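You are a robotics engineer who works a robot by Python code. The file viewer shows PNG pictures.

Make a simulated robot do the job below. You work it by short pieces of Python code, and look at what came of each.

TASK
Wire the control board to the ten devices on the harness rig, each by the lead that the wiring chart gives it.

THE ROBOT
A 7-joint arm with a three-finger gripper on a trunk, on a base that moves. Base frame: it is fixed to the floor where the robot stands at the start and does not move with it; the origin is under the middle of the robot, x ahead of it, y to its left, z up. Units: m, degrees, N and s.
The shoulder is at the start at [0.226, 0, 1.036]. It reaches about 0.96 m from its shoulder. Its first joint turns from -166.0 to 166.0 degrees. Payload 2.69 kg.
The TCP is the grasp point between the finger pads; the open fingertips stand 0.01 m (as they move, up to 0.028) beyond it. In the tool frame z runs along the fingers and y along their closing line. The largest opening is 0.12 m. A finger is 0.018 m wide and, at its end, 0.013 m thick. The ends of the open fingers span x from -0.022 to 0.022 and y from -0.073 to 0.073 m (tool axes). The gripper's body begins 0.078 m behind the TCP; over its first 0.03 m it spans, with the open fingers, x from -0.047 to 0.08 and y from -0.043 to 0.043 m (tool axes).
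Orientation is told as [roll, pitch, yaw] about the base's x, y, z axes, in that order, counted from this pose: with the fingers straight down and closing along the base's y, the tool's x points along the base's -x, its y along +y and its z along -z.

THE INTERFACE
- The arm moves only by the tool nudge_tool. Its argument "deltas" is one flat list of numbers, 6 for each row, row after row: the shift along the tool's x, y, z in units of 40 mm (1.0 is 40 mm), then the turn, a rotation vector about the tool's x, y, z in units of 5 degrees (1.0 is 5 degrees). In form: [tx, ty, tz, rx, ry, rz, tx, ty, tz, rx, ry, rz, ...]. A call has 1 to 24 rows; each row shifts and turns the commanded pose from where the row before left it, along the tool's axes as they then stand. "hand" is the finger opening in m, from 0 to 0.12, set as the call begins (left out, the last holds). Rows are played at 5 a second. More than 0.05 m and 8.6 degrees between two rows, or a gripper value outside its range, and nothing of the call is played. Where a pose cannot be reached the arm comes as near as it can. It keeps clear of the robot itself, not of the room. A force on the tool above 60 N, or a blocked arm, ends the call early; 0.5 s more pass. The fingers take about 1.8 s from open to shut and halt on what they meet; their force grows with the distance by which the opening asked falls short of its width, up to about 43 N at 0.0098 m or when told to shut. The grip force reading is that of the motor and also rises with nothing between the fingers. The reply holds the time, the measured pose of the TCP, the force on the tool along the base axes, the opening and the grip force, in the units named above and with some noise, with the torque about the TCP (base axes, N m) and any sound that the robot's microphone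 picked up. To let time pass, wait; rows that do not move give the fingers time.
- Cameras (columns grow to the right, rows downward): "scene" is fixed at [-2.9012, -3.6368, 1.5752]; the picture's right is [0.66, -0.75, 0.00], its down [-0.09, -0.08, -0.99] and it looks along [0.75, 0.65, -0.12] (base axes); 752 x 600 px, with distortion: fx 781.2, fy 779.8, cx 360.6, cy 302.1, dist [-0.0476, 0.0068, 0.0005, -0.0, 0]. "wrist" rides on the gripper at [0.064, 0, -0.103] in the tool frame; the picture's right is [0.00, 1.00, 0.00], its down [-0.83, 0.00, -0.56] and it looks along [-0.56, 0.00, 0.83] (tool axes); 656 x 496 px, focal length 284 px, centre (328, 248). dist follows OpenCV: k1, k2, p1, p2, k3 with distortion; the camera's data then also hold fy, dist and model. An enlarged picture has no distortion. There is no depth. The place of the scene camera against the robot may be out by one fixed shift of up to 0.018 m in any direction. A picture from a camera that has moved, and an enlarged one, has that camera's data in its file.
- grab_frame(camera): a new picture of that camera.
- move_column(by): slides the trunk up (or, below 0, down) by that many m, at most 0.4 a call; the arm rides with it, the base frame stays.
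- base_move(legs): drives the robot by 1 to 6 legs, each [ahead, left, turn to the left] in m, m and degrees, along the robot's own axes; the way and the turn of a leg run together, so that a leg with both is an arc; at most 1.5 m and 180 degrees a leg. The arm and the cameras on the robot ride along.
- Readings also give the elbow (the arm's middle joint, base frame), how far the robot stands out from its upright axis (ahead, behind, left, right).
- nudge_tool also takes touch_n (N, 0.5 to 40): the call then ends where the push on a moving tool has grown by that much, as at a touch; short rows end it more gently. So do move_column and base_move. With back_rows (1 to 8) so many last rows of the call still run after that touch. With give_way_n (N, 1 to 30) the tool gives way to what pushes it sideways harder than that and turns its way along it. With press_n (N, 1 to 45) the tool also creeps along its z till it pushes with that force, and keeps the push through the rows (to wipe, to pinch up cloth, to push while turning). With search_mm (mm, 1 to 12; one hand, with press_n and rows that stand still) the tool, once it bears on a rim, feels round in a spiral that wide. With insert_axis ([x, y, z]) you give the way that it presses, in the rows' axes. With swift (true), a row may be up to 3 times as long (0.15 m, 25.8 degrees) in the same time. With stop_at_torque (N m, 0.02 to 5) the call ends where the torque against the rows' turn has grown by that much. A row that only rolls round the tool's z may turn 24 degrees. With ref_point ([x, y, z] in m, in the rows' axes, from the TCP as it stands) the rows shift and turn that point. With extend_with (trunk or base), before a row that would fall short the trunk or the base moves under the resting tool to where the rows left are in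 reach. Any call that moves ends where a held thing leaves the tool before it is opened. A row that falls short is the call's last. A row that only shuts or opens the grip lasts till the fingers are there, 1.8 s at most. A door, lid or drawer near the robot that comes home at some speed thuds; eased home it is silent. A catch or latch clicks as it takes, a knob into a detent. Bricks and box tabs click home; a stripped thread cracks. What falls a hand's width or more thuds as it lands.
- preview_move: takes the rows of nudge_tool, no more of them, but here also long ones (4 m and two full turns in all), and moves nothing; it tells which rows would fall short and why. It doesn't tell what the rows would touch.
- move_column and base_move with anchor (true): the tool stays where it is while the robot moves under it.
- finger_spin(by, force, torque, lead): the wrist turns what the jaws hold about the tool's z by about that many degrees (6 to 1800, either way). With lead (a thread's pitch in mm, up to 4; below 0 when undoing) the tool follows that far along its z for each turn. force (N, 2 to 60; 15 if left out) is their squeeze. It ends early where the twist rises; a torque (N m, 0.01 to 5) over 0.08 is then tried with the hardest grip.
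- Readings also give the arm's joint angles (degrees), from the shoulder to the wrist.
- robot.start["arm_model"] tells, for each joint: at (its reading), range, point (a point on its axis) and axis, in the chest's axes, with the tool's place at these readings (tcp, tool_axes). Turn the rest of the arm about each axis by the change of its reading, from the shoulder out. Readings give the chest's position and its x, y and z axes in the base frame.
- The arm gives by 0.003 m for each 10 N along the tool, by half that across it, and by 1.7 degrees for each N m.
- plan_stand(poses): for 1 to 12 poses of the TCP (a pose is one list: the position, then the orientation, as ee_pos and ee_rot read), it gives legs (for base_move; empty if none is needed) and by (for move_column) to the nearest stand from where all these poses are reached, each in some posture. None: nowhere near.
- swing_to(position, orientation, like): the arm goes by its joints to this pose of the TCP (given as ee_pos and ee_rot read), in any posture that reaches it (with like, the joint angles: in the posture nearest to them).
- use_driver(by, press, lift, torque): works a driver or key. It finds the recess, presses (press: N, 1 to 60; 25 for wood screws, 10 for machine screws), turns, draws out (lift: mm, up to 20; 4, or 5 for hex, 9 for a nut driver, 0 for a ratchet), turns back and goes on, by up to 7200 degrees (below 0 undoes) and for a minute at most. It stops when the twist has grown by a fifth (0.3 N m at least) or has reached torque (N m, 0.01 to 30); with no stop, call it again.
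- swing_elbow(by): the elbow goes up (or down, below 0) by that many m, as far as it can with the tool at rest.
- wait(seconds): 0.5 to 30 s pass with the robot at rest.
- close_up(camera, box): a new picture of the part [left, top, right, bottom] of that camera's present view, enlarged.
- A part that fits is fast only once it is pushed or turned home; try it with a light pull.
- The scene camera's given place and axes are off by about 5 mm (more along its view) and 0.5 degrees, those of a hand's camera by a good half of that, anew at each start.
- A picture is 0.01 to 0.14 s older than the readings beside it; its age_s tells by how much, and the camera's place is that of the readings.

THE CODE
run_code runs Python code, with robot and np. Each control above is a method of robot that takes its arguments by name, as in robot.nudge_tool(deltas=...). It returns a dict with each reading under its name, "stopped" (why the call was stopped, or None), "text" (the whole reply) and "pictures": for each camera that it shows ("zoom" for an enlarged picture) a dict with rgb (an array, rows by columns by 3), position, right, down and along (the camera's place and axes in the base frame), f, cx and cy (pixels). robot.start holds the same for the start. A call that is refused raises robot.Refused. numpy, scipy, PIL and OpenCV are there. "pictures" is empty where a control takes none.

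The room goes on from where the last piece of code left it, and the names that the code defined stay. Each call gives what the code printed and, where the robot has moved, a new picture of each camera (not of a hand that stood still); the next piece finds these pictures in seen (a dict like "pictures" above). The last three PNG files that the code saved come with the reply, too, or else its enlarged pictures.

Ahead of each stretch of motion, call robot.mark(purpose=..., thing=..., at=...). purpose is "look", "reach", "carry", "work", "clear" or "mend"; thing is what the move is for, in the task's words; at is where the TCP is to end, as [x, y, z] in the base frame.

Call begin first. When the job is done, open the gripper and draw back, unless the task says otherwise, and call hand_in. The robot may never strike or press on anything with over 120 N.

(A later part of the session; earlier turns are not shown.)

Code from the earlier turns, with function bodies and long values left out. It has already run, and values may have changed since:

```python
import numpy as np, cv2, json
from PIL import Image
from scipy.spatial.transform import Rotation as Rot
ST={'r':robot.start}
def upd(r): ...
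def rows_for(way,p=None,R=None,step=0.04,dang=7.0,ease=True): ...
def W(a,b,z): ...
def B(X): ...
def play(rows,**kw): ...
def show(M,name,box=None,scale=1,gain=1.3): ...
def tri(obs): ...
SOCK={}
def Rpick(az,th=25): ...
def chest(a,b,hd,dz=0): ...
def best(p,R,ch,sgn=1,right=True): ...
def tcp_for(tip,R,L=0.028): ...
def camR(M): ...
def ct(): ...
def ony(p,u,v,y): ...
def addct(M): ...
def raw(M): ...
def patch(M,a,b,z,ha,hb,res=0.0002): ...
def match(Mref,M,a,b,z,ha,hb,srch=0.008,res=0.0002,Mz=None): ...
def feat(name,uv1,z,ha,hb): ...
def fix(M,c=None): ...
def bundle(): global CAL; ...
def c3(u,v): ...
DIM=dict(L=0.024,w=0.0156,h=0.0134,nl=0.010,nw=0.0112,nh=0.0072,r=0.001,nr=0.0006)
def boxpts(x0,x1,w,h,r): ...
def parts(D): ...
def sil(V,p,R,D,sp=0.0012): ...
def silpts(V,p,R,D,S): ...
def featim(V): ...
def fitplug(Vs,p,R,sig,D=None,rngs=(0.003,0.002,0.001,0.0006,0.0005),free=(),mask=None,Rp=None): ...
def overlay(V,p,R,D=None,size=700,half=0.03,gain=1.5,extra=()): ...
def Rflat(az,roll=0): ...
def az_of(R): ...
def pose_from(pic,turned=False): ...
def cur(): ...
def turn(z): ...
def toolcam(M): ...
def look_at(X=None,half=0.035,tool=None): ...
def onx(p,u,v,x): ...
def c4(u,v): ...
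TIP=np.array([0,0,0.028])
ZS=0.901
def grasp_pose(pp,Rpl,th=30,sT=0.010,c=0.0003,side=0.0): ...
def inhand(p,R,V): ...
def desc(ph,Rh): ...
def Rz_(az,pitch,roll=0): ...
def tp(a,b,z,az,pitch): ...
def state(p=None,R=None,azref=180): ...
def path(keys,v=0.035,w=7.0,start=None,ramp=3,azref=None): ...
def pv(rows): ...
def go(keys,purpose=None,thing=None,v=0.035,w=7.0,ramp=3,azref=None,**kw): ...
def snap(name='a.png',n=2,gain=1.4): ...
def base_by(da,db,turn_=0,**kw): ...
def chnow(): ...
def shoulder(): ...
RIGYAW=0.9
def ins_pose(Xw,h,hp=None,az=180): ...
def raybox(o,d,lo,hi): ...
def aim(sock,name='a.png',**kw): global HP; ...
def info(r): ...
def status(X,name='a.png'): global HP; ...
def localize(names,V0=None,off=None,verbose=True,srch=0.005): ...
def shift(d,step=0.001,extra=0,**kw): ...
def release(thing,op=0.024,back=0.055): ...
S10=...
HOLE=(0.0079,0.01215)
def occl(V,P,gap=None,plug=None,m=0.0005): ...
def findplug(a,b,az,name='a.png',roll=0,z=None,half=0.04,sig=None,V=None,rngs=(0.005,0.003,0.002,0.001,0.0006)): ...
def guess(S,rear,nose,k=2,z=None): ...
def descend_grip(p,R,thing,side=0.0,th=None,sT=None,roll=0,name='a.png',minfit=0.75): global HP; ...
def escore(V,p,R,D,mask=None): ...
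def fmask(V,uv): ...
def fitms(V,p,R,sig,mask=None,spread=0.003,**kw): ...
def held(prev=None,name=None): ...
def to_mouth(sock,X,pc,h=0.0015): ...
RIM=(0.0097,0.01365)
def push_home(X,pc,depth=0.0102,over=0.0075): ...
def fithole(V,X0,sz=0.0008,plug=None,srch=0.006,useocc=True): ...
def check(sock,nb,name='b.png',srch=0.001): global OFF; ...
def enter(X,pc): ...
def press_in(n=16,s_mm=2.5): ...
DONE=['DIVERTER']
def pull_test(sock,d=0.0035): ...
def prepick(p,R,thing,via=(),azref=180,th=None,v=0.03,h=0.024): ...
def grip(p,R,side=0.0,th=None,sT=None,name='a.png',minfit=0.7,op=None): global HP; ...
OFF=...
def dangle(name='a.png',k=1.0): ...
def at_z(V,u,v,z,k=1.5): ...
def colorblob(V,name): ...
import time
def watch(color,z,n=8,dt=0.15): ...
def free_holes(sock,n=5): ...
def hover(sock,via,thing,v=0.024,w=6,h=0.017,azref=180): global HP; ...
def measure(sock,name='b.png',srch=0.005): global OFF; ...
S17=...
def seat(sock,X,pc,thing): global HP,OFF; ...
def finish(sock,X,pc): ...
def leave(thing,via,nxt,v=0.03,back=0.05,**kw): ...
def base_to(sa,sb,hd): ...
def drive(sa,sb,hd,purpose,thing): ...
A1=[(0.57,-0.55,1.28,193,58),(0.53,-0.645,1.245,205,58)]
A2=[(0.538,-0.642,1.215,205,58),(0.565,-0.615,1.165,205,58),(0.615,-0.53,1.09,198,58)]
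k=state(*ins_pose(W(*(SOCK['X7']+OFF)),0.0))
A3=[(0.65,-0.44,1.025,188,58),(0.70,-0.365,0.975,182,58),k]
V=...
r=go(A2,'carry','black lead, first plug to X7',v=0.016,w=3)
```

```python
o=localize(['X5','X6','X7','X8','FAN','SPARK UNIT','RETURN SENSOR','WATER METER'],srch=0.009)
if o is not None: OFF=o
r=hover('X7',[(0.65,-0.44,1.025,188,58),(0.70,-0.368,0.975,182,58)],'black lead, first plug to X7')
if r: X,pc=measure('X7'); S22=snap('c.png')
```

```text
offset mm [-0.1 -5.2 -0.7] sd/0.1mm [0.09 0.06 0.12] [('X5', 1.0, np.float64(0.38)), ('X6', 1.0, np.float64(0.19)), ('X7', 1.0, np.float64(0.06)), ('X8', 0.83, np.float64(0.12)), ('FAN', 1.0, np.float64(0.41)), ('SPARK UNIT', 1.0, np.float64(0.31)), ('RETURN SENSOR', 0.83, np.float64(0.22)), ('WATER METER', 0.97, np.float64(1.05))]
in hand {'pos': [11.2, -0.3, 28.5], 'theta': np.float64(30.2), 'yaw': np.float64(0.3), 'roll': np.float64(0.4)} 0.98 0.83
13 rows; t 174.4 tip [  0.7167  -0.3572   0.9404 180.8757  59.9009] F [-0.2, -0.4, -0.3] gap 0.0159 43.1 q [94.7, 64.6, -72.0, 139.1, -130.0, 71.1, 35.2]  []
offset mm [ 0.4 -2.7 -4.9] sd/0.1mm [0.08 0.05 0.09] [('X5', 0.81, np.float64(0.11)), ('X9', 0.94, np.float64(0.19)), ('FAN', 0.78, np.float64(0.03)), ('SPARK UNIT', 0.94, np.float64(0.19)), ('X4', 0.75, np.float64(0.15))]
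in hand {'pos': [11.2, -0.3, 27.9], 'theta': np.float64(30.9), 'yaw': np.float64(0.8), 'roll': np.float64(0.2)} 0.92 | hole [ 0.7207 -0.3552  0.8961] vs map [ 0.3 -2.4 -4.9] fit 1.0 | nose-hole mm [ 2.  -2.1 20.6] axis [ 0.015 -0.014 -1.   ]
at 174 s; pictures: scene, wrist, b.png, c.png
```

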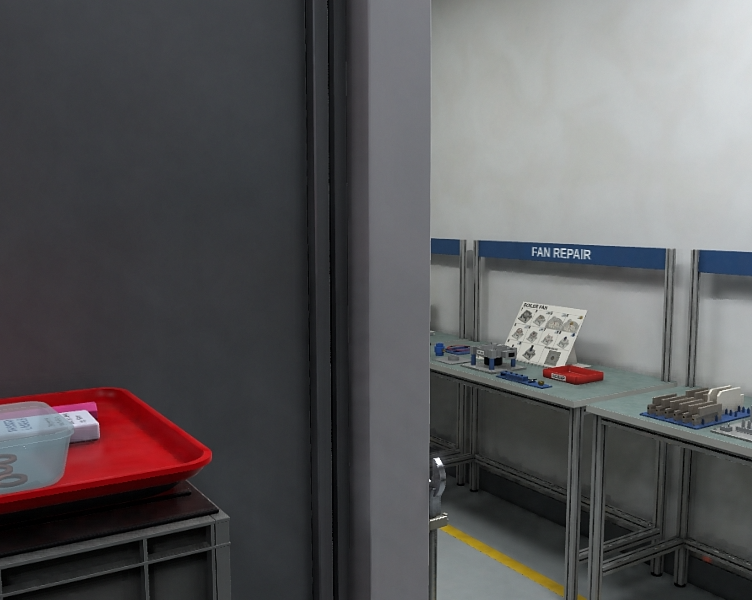

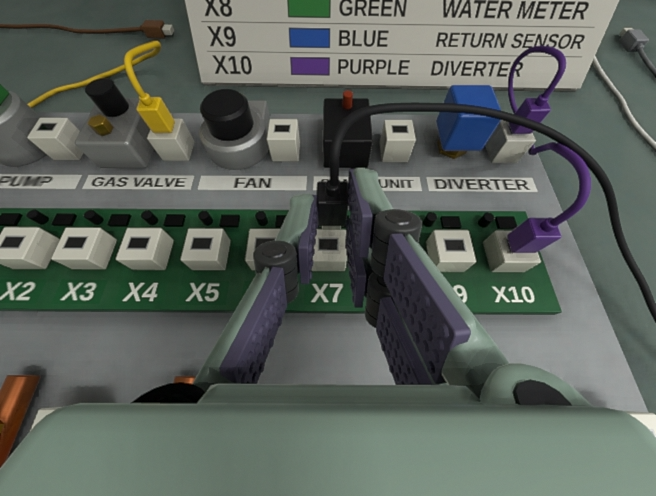

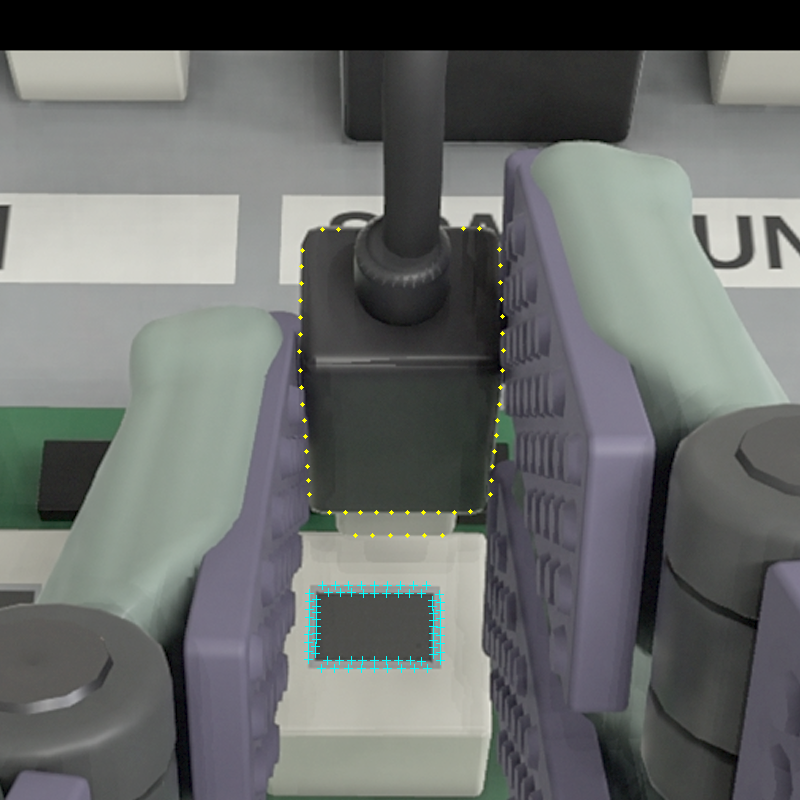

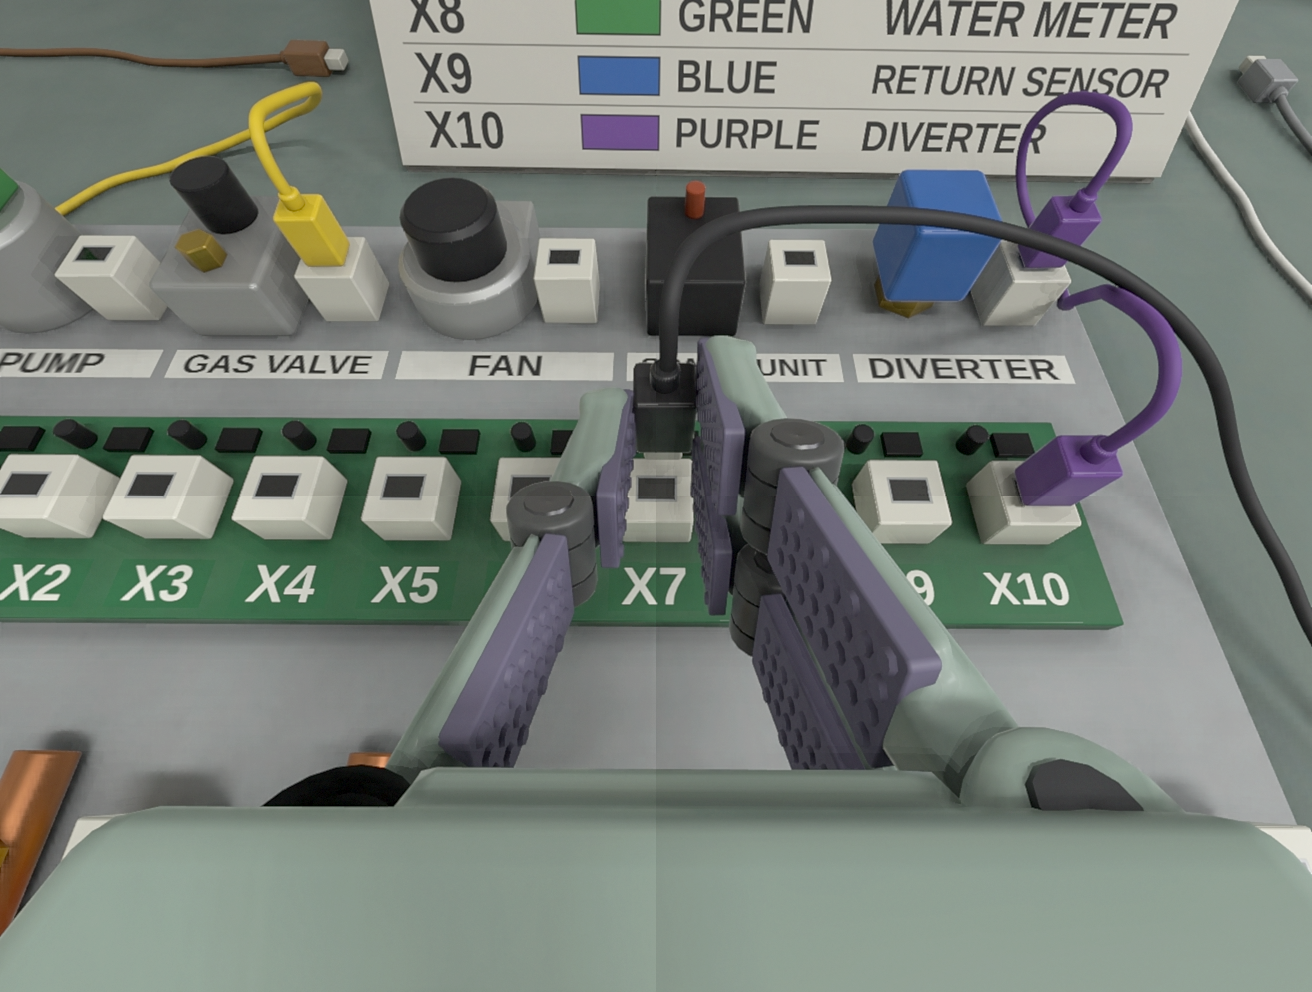

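```python
ok=seat('X7',X,pc,'black plug into X7')
```

```text
in hand {'pos': [11.2, -0.3, 28.3], 'theta': np.float64(30.3), 'yaw': np.float64(0.3), 'roll': np.float64(0.5)} 0.93 | hole [ 0.7203 -0.3558  0.9002] vs map [-0.  -3.  -0.8] fit 0.56 | nose-hole mm [ 0.5 -0.4  3.6] axis [-0.009 -0.007 -1.   ]
mouth F [2.0, -0.8, 1.0] 
({'time_s': 181.1, 'wrist_force': [-1.6, 0.7, 4.0], 'mean force': [0.63, -0.03, 7.95], 'moment': [0.01, 0.01, -0.01], 'finger_gap': 0.0159, 'grip_force': 43.4, 'stopped': 'stopped in row 3: it sank and bears again, or is held from two sides; the commanded pose is now the measured one'}, ['the tool went since the first touch: [-0.001, 0.0003, -0.0077]', 'heard: snap', 'stopped in row 3: it sank and bears again, or is held from two sides; the commanded pose is now the measured one']) moved [ -0.4   0.4 -10.2]
pull: force [-1.27, 2.2, 0.52] gap 0.0159 []
PULL TOO LIGHT
at 182 s; pictures: scene, wrist, b.png, c.png
```

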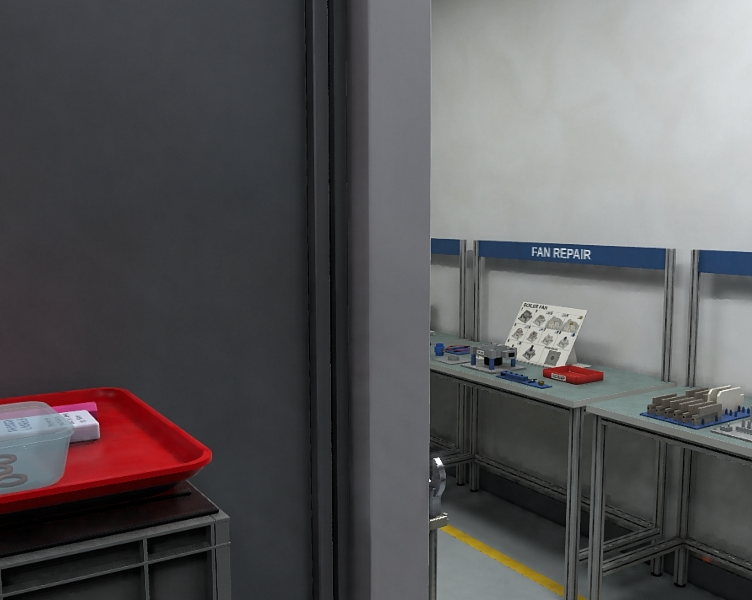

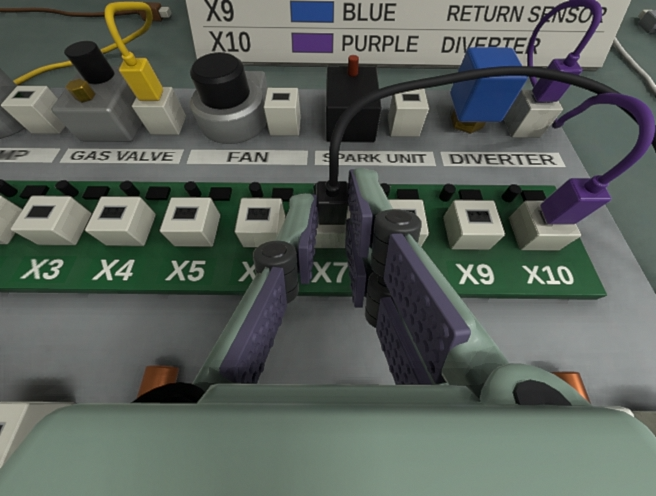

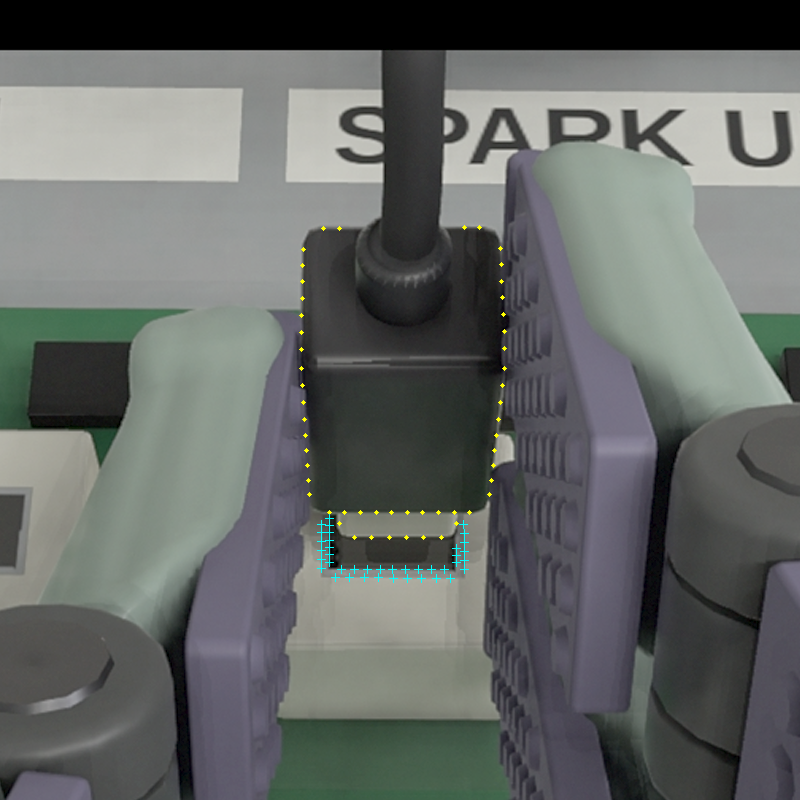

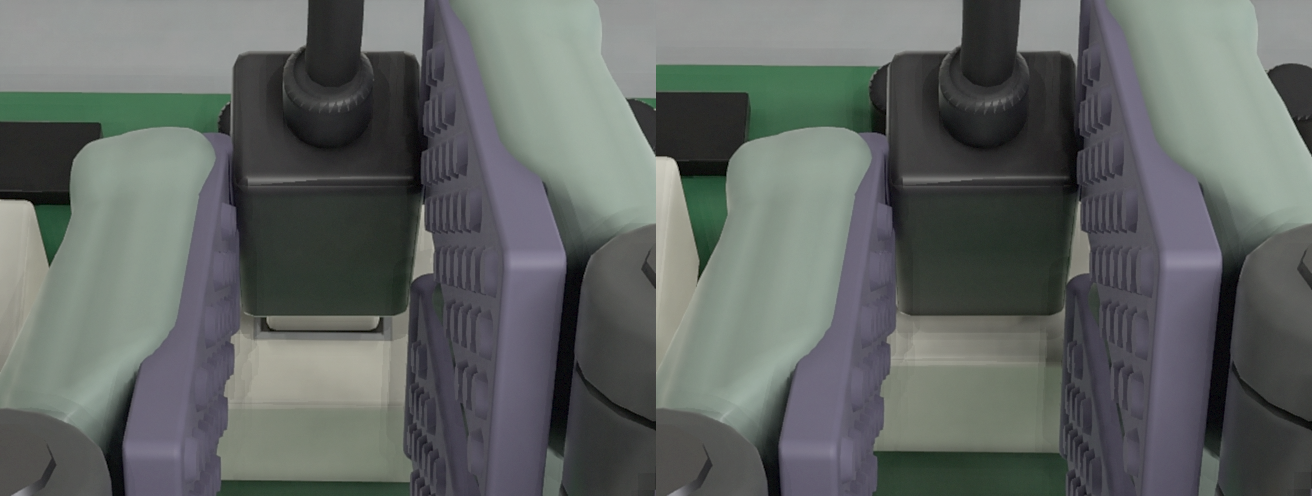

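```python
def pull_test(sock,d=0.002):
    for i in range(2):
        p,R=cur(); r=play(np.vstack([rows_for([(p+[0,0,0.002],R,0.001)],p,R),np.zeros((3,6))])); F=r.get('mean force')
        print('pull: force',F,'gap',r['finger_gap'],[l for l in r['text'].split('\n') if 'heard' in l])
        if F[2]<-1.5: break
    return F[2]
Fz=pull_test('X7')
if Fz<-1.5:
    DONE.append('X7')
    r=leave('black plug in X7',[(0.64,-0.45,1.02,195,42),(0.62,-0.57,1.02,215,15)],'black lead, second plug')
    if r: S23=snap('a.png',n=4)
```

```text
pull: force [-2.18, 2.42, -3.93] gap 0.0159 []
NOT RUN would fall short: row 3 (row 3: joint 4 at its end (1 is at the shoulder); short by 0.005 m and 0.0 degrees; another posture of the arm reaches the last pose; with extend_with the robot looks for a place from which the rows are in reach)
at 183 s; pictures: scene, wrist
```

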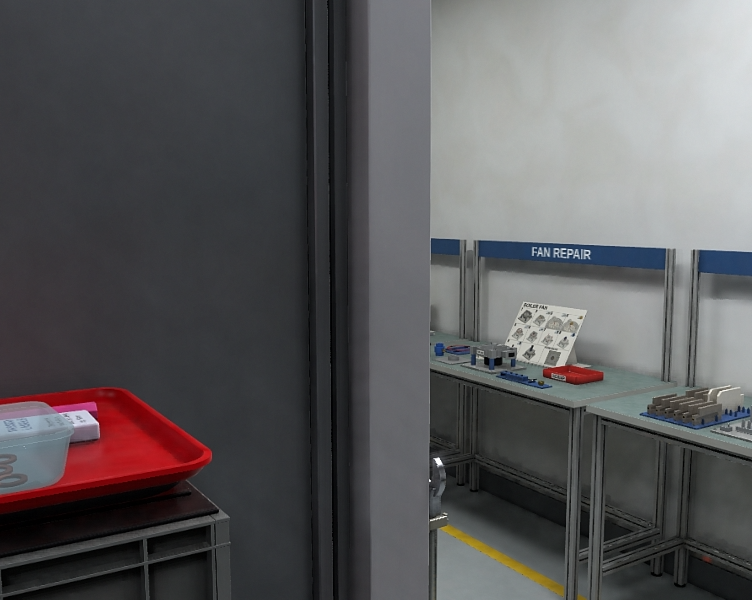

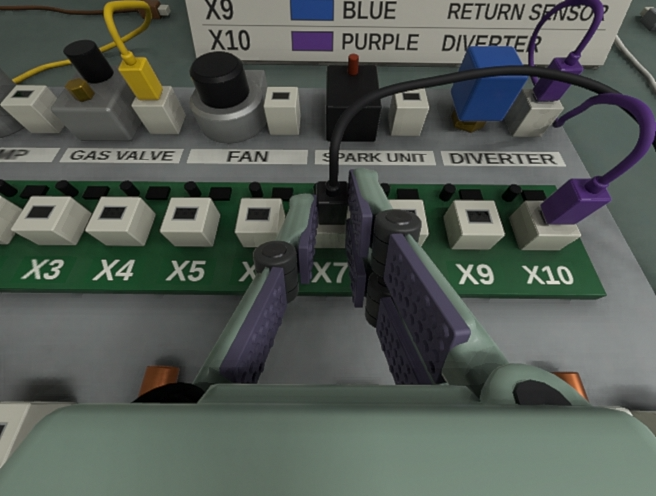

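```python
def leave(thing,via,nxt,v=0.03,back=0.045,dp=8,**kw):
    p,R=cur(); k=state(p-R[:,2]*back+[0,0,0.006],R); k[4]-=dp
    t=pv(path([k]+list(via),v,azref=180)[0])
    if not t.startswith('every'): print('NOT RUN',t); return None
    release(thing)
    return go([k]+list(via),'reach',nxt,v=v,azref=180,**kw)
r=leave('black plug in X7',[(0.645,-0.45,1.02,195,36),(0.62,-0.585,1.02,215,12)],'black lead, second plug')
if r: S23=snap('a.png',n=4)
```

```text
13 rows; t 188.0 tip [  0.6195  -0.5877   1.0195 215.0113  12.0868] F [-0.4, -0.3, 0.6] gap 0.0239 0.1 q [91.1, 104.9, -70.8, 79.0, -69.9, 102.0, -39.1]  []
at 188 s; pictures: scene, wrist, a.png
```

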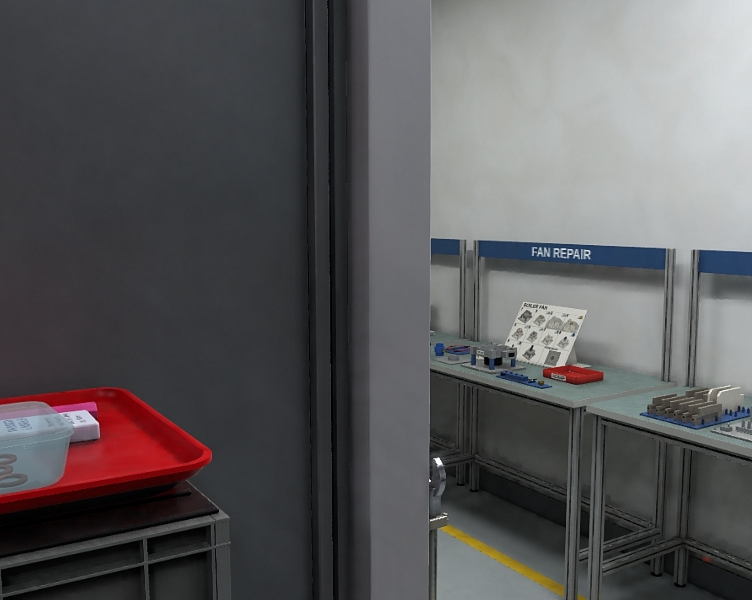

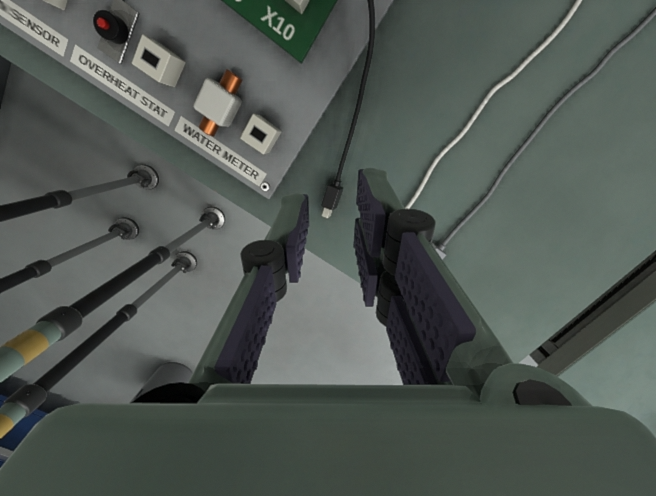

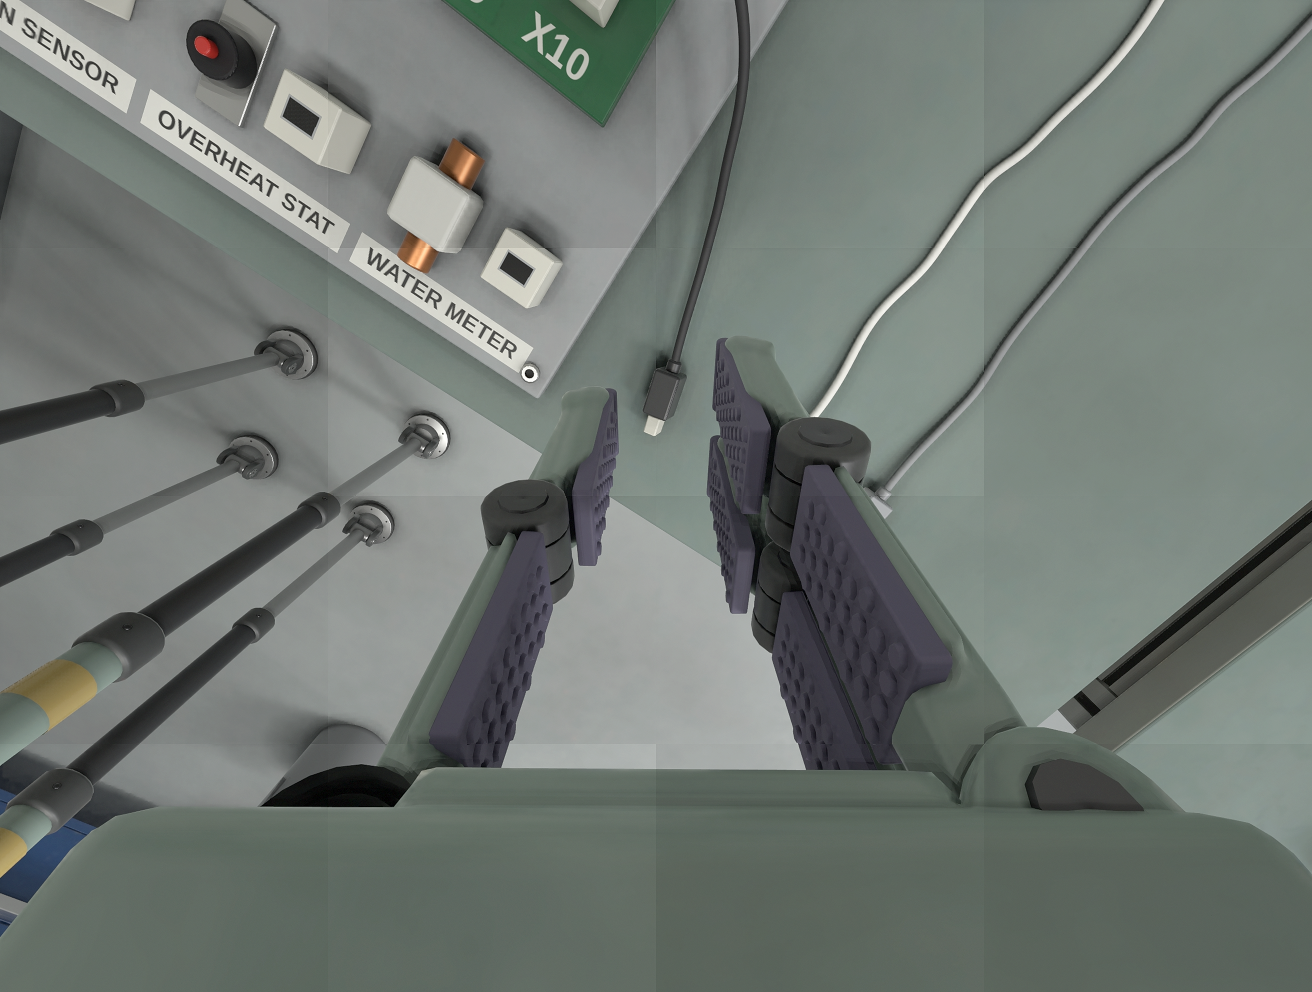

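```python
gs=guess(S23,(669,370),(652,432)); print(gs)
V=look_at(W(gs[0],gs[1],0.867)+Rflat(gs[2])[:,0]*0.012,0.035); ims=[]
for roll in (0,90,30,-30):
    p,R,D,inf=fitms(V,W(gs[0],gs[1],0.867),Rflat(gs[2],roll),[.005,.005,.003,.3,.1,.2],spread=0.004)
    print(roll,B(p).round(4),az_of(R).round(1),R[2].round(2),round(inf['inl'],2),round(inf['score'],2)); ims.append(overlay(V,p,R,size=500,gain=2))
Image.fromarray(np.vstack([np.hstack(ims[:2]),np.hstack(ims[2:])])).save('a.png'); show(V,'b.png',scale=1.6,gain=2)
```

```text
(np.float64(0.6134860363762844), np.float64(-0.5970399386995319), np.float64(-159.5679152387301))
0 [ 0.6129 -0.5985  0.8694] -162.1 [-0.04 -0.03  1.  ] 0.83 0.69
90 [ 0.6135 -0.5984  0.8706] -161.5 [-0.06  0.94 -0.34] 1.0 0.92
30 [ 0.6126 -0.5983  0.8678] -163.8 [-0.01  0.41  0.91] 0.96 0.63
-30 [ 0.6121 -0.5979  0.866 ] -162.8 [ 0.01 -0.43  0.9 ] 0.84 0.6
at 188 s; pictures: a.png, b.png
```

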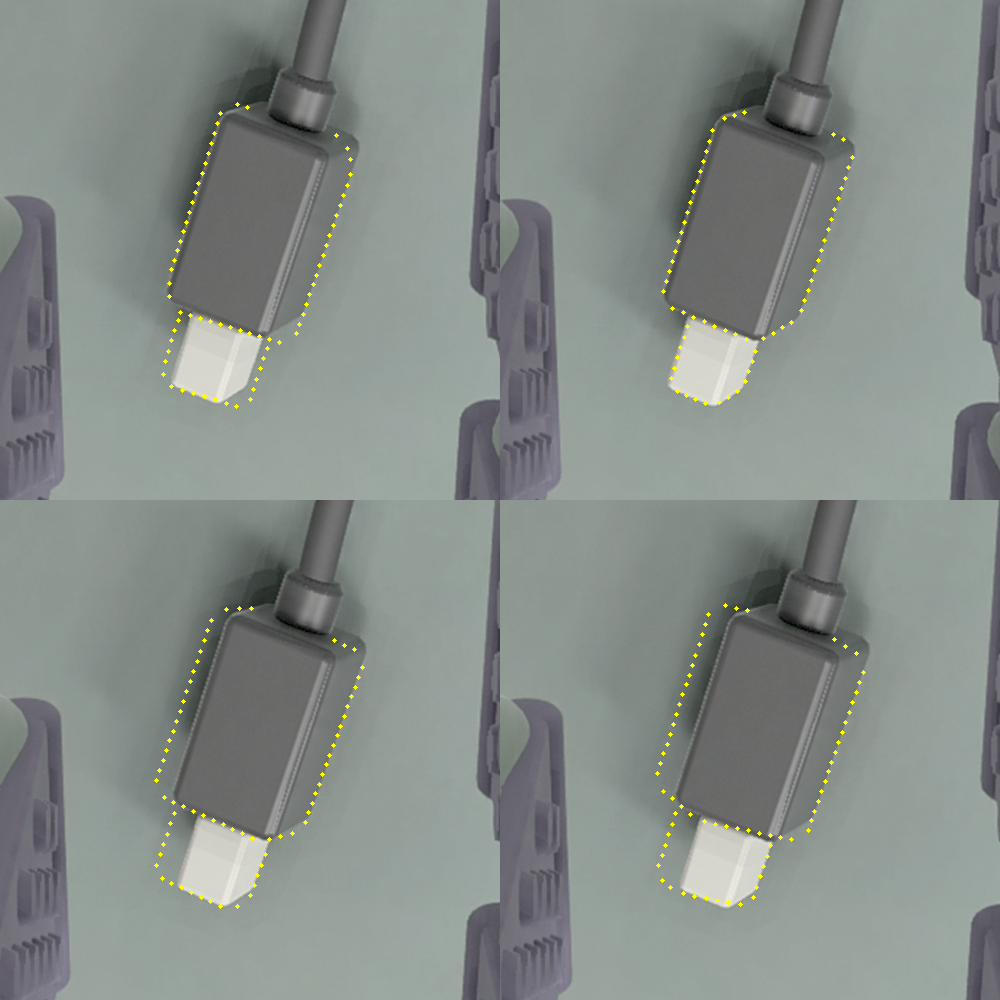

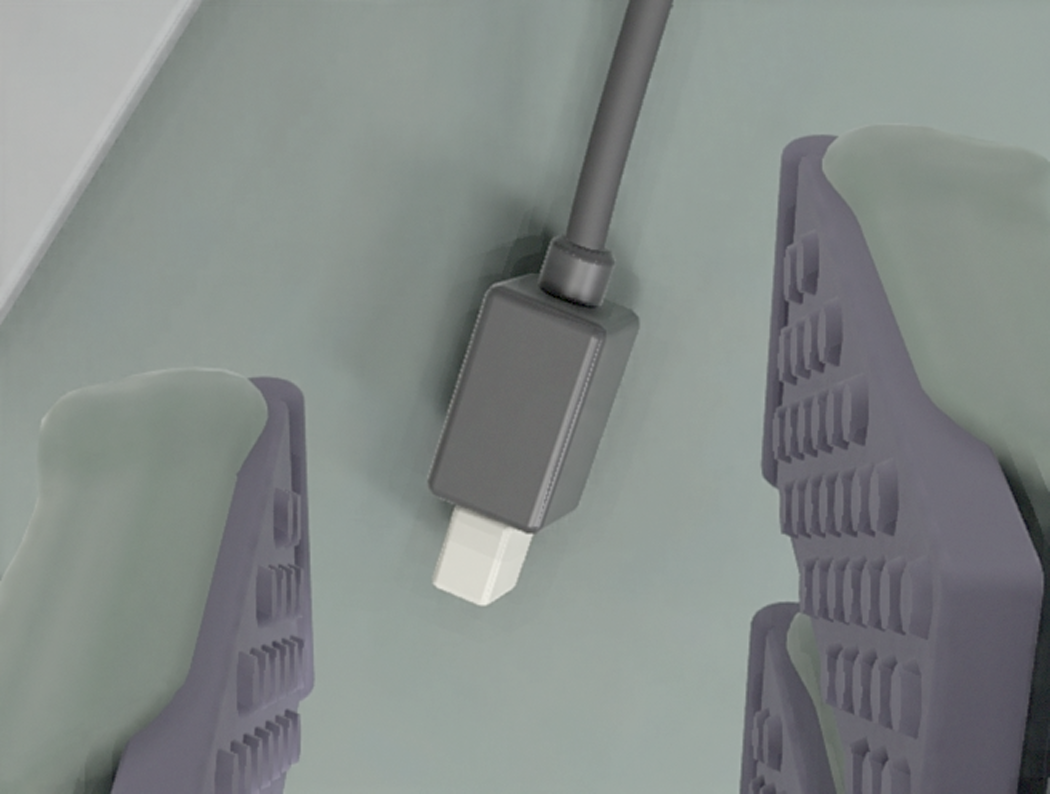

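```python
def sv(S,off): return dict(S,position=S['position']-W(*off))
o10=localize(['FAN','SPARK UNIT','X6','X7','X8','X9'],S10,off=np.array([-0.001,-0.0047,-0.0024]))
o22=localize(['FAN','SPARK UNIT','X5','X4','X9'],S22,off=np.array([0.0004,-0.0027,-0.0049]))
o17=localize(['FAN','SPARK UNIT','PUMP'],S17,off=np.array([0.0006,-0.0038,-0.0018]))
A,Bv,C=sv(S10,o10),sv(S22,o22),sv(S17,o17)
for nm,ob in dict(sparkFL=[(A,(254*2,205*2)),(C,(1097,546)),(Bv,(648,285))],sparkFR=[(A,(326*2,208*2)),(C,(1222,550))],sparkBL=[(A,(258*2,102*2)),(C,(1053,409)),(Bv,(650,198))],pin=[(A,(279*2,107*2)),(C,(1147,414)),(Bv,(696,187))],
                  fan=[(A,(52*2,123*2)),(Bv,(449,207))],divFR=[(A,(531*2,183*2)),(Bv,(999,236))]).items():
    X_,e=tri(ob); print(nm,B(X_).round(4),e)
print(SOCK['FAN'])
```

```text
offset mm [-0.9 -4.7 -2.4] sd/0.1mm [0.09 0.1  0.18] [('FAN', 1.0, np.float64(0.25)), ('SPARK UNIT', 1.0, np.float64(0.11)), ('X6', 1.0, np.float64(0.15)), ('X7', 1.0, np.float64(0.01)), ('X8', 1.0, np.float64(0.13)), ('X9', 1.0, np.float64(0.26))]
offset mm [ 0.3 -2.6 -4.8] sd/0.1mm [0.08 0.05 0.09] [('FAN', 0.61, np.float64(0.19)), ('SPARK UNIT', 0.53, np.float64(0.13)), ('X5', 0.72, np.float64(0.13)), ('X4', 0.69, np.float64(0.17)), ('X9', 0.58, np.float64(0.17))]
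offset mm [ 0.6 -3.8 -1.9] sd/0.1mm [0.07 0.08 0.1 ] [('FAN', 0.94, np.float64(0.33)), ('SPARK UNIT', 0.83, np.float64(0.38)), ('PUMP', 0.94, np.float64(0.35))]
sparkFL [ 0.8099 -0.3478  0.904 ] [array([1. , 4.3]), array([-1.4, -0.9]), array([ 0.7, -1.9])]
sparkFR [ 0.8091 -0.383   0.9071] [array([0.4, 3.7]), array([ 0.2, -2.6])]
sparkBL [ 0.8584 -0.3472  0.9059] [array([0.3, 0.5]), array([-0.4,  0.3]), array([ 0.1, -0.6])]
pin [ 0.8484 -0.3658  0.9183] [array([ 0.5, -0.3]), array([0. , 0.6]), array([-0.3, -0.4])]
fan [ 0.8339 -0.2685  0.9189] [array([5.4, 3.9]), array([-1.6, -2.3])]
divFR [ 0.8198 -0.4797  0.9205] [array([-0.5, -1.1]), array([0.2, 0.6])]
[ 0.82704 -0.3124   0.901  ]
at 188 s; pictures: none, as the robot has not moved
```

```python
K={'pick42':(0.603,-0.601,0.875,198.5,-42),'pre42':(0.603,-0.601,0.90,198.5,-42),'pick40':(0.603,-0.601,0.875,198.5,-40),'pre':(0.603,-0.601,0.90,198.5,-38),'mid':(0.7,-0.5,1.1,230,10),'FANside':(0.827,-0.32,0.915,270.9,48)}
print(list(K))
for sa in (0.217,0.28,0.34):
  for sb in (-0.2,-0.35,-0.5,-0.6,-0.7):
    c=chest(sa-0.2265,sb,0); print(sa,sb,[int(best(*tp(*k),c)[0]) for k in K.values()])
```

```text
['pick42', 'pre42', 'pick40', 'pre', 'mid', 'FANside']
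0.217 -0.2 [1, 0, 1, 0, 1, 17]
0.217 -0.35 [-1, -2, 0, 0, 2, 28]
0.217 -0.5 [1, -1, 0, 0, 4, 33]
0.217 -0.6 [1, 0, 3, 1, 3, 35]
0.217 -0.7 [4, 2, 3, 3, 3, 36]
0.28 -0.2 [1, 0, 0, 0, 1, 21]
0.28 -0.35 [0, -1, 0, -1, 4, 31]
0.28 -0.5 [1, 0, 2, 0, 4, 35]
0.28 -0.6 [3, 1, 5, 3, 4, 38]
0.28 -0.7 [5, 3, 6, 6, 3, 39]
0.34 -0.2 [0, -2, 1, 0, 2, 23]
0.34 -0.35 [-1, -2, 0, 0, 3, 33]
0.34 -0.5 [2, 0, 2, 1, 4, 38]
0.34 -0.6 [5, 3, 6, 5, 4, 40]
0.34 -0.7 [8, 6, 9, 8, 3, 41]
at 188 s; pictures: none, as the robot has not moved
```

```python
DIMW=dict(DIM); DIMN=dict(DIM,w=DIM['h'],h=DIM['w'],nw=DIM['nh'],nh=DIM['nw'])
p,R,D,inf=fitms(V,W(gs[0],gs[1],0.869),Rflat(gs[2],105),[.005,.005,.003,.3,.1,.2],spread=0.003); PB=(p,R)
DIM.update(DIMN)
for th in (42,40,38):
    g,Rg=grasp_pose(p-[0,0,0.001],Rflat(az_of(R)),th=th,sT=0.010); k=state(g,Rg)
    print(th,k.round(4),pv(path([(k[0]+0.008,k[1]+0.003,0.94,k[3],-18),(k[0],k[1],k[2]+0.018,k[3],k[4]+2),k],0.03)[0])[:150])
```

```text
42 [  0.6048  -0.6011   0.8804 198.4091 -42.    ] every row is in reach
40 [  0.6048  -0.6011   0.8798 198.4091 -40.    ] every row is in reach
38 [  0.6048  -0.6011   0.8792 198.4091 -38.    ] every row is in reach
at 188 s; pictures: scene, wrist
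```

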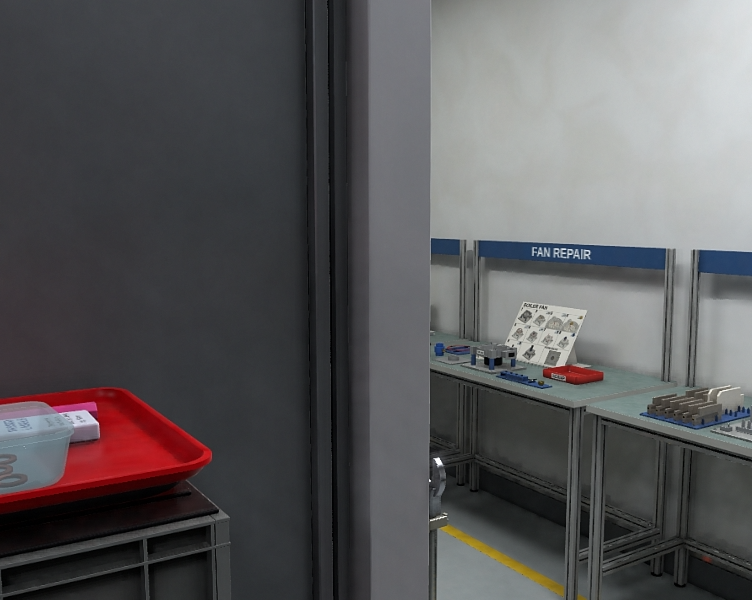

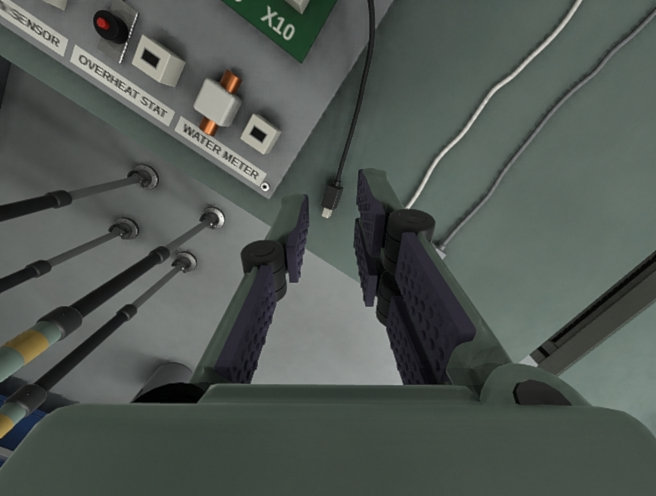

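```python
def grasp_pose(pp,Rpl,th=30,sT=0.010,c=0.0003,side=0.0):
    az=az_of(Rpl); R=Rpick(az,th); n=Rflat(az)[:,0]
    zt=(pp+boxpts(0,DIM['L'],DIM['w'],DIM['h'],0.001)@Rpl.T)[:,2].min()-0.001
    T=pp+n*sT+R[:,1]*side; T[2]=zt+c+0.022*np.sin(np.radians(th))
    return T-R@TIP,R
p,R=PB[0],PB[1]@Rot.from_rotvec([-np.pi/2,0,0]).as_matrix(); print(R[2])
g,Rg=grasp_pose(p,R,th=41,sT=0.010); k=state(g,Rg); print(k)
robot.mark(purpose='reach',thing='black lead, second plug',at=g.round(4).tolist())
r=go([(k[0]+0.008,k[1]+0.003,0.945,k[3],-18),(k[0],k[1],k[2]+0.022,k[3],k[4]+3)],v=0.03)
if r:
    V=look_at(p+R[:,0]*0.012,0.03); p,R,D,inf=fitms(V,p,R,[.005,.005,.003,.3,.1,.2],mask=fmask,spread=0.005)
    print(B(p).round(4),az_of(R).round(1),R[2].round(2),round(inf['inl'],2),round(inf['score'],2)); Image.fromarray(overlay(V,p,R,size=800,gain=2)).save('a.png')
```

```text
[-0.06677014  0.33402696  0.94019559]
[  0.60483701  -0.60108745   0.87810912 198.40906211 -41.        ]
10 rows; t 190.5 tip [  0.6062  -0.6001   0.9049 198.7527 -37.8694] F [-0.1, -0.7, -0.5] gap 0.0239 0.0 q [62.5, 111.2, -112.8, 63.4, -76.2, 115.4, -25.8]  []
[ 0.6124 -0.5986  0.8735] -161.3 [-0.05  0.32  0.95] 0.96 0.85
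at 190 s; pictures: scene, wrist, a.png
```

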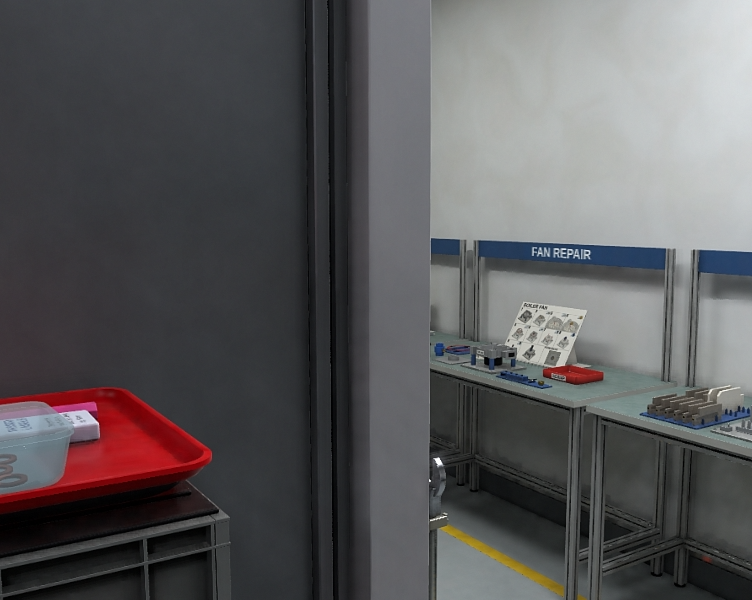

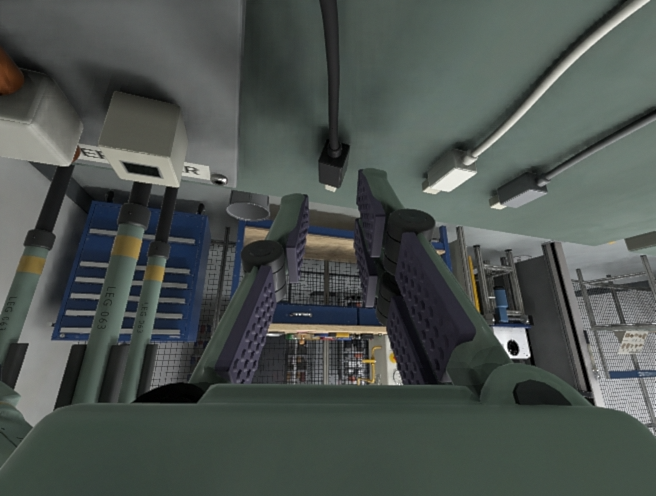

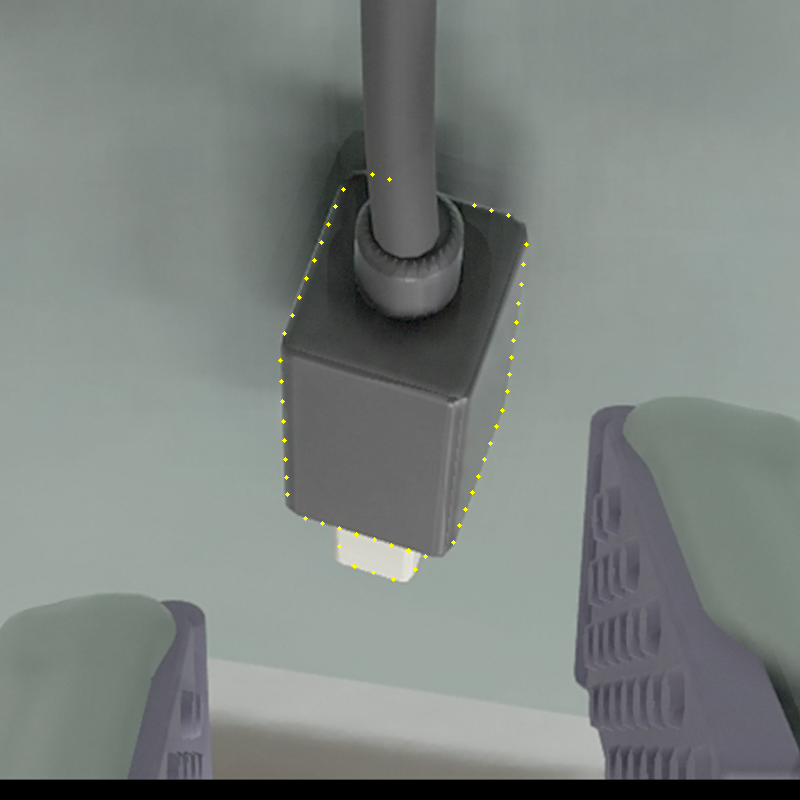

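```python
pc,Rc=V['pose']; g,Rg=grasp_pose(p,R,th=41,sT=0.010,c=-0.0010,side=-0.0008); print((1000*B(g-pc)).round(1))
rows=np.vstack([rows_for([(g+[0,0,0.014],Rpick(az_of(R),39.5),0.005),(g+[0,0,0.004],Rg,0.004),(g,Rg,0.002)],pc,Rc,dang=2),np.zeros((2,6))]); t=pv(rows); print(t)
if t.startswith('every'):
    r=play(rows,touch_n=7); print(info(r),r['ee_rot'],r['joint angles'])
    pc2,Rc2=cur(); V=look_at(tool=[0.004,0,0.028],half=0.026); p2,R2,D,inf=fitms(V,pc2+Rc2@(Rg.T@(p-g)),R,[.003,.003,.003,.2,.05,.1],mask=fmask,spread=0.004)
    print('left',(1000*B(grasp_pose(p2,R2,th=41,sT=0.010,c=0)[0]-V['pose'][0])).round(1),inf['score'],desc(*inhand(p2,R2,V))); Image.fromarray(overlay(V,p2,R2,size=800,gain=2)).save('a.png')
```

```text
[ -2.4  -0.5 -29.4]
every row is in reach
({'time_s': 192.8, 'wrist_force': [-0.8, 1.9, 2.3], 'mean force': [-0.78, 1.15, 3.1], 'moment': [-0.03, 0.08, -0.02], 'finger_gap': 0.0236, 'grip_force': 0.0}, []) [0.1, -40.7, -179.9] [61.1, 108.5, -115.0, 63.0, -77.9, 115.0, -24.8]
left [ 0.3  0.1 -0.1] 0.8084003925323486 {'pos': [10.3, -0.0, 24.3], 'theta': np.float64(44.0), 'yaw': np.float64(0.4), 'roll': np.float64(-17.7)}
at 193 s; pictures: scene, wrist, a.png
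```

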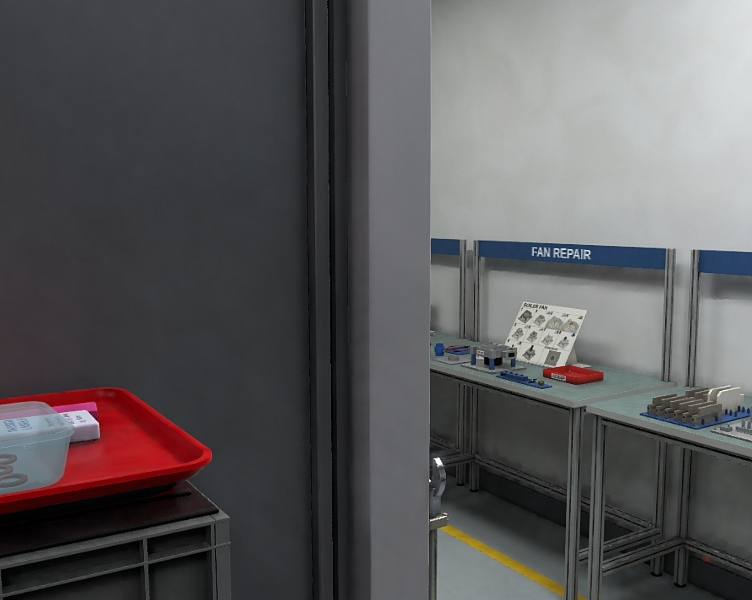

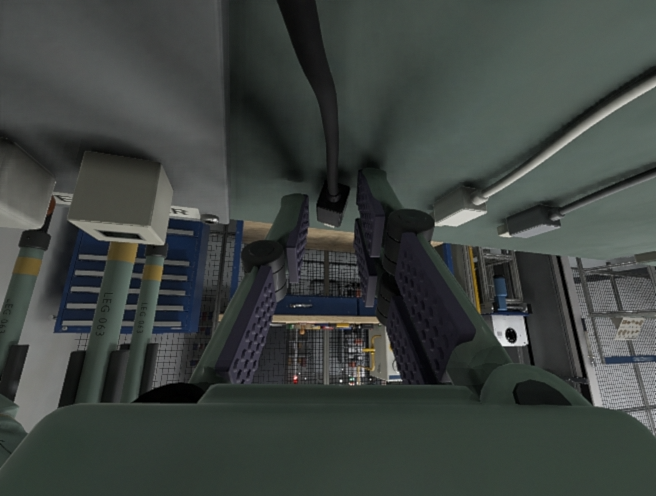

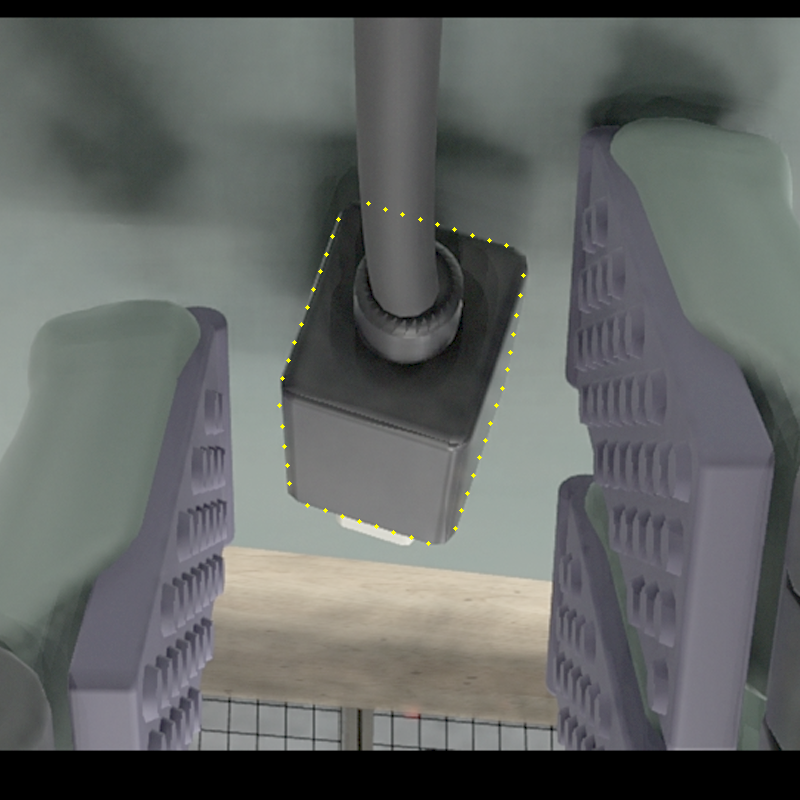

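```python
import inspect
S=snap('a.png',n=2)
print(state(), ST['r']['joint angles'], ST['r']['finger_gap'])
print(desc(*inhand(p2,R2,V)), B(p2), az_of(R2))
print(RIGYAW, HOLE, RIM, ZS)
```

```text
[  0.60374168  -0.60000661   0.87634581 198.40682257 -40.65591107] [61.1, 108.5, -115.0, 63.0, -77.9, 115.0, -24.8] 0.0236
{'pos': [10.3, -0.0, 24.3], 'theta': np.float64(44.0), 'yaw': np.float64(0.4), 'roll': np.float64(-17.7)} [ 0.61344661 -0.59675051  0.87241955] -161.06158694479092
0.9 (0.0079, 0.01215) (0.0097, 0.01365) 0.901
at 193 s; pictures: a.png
```

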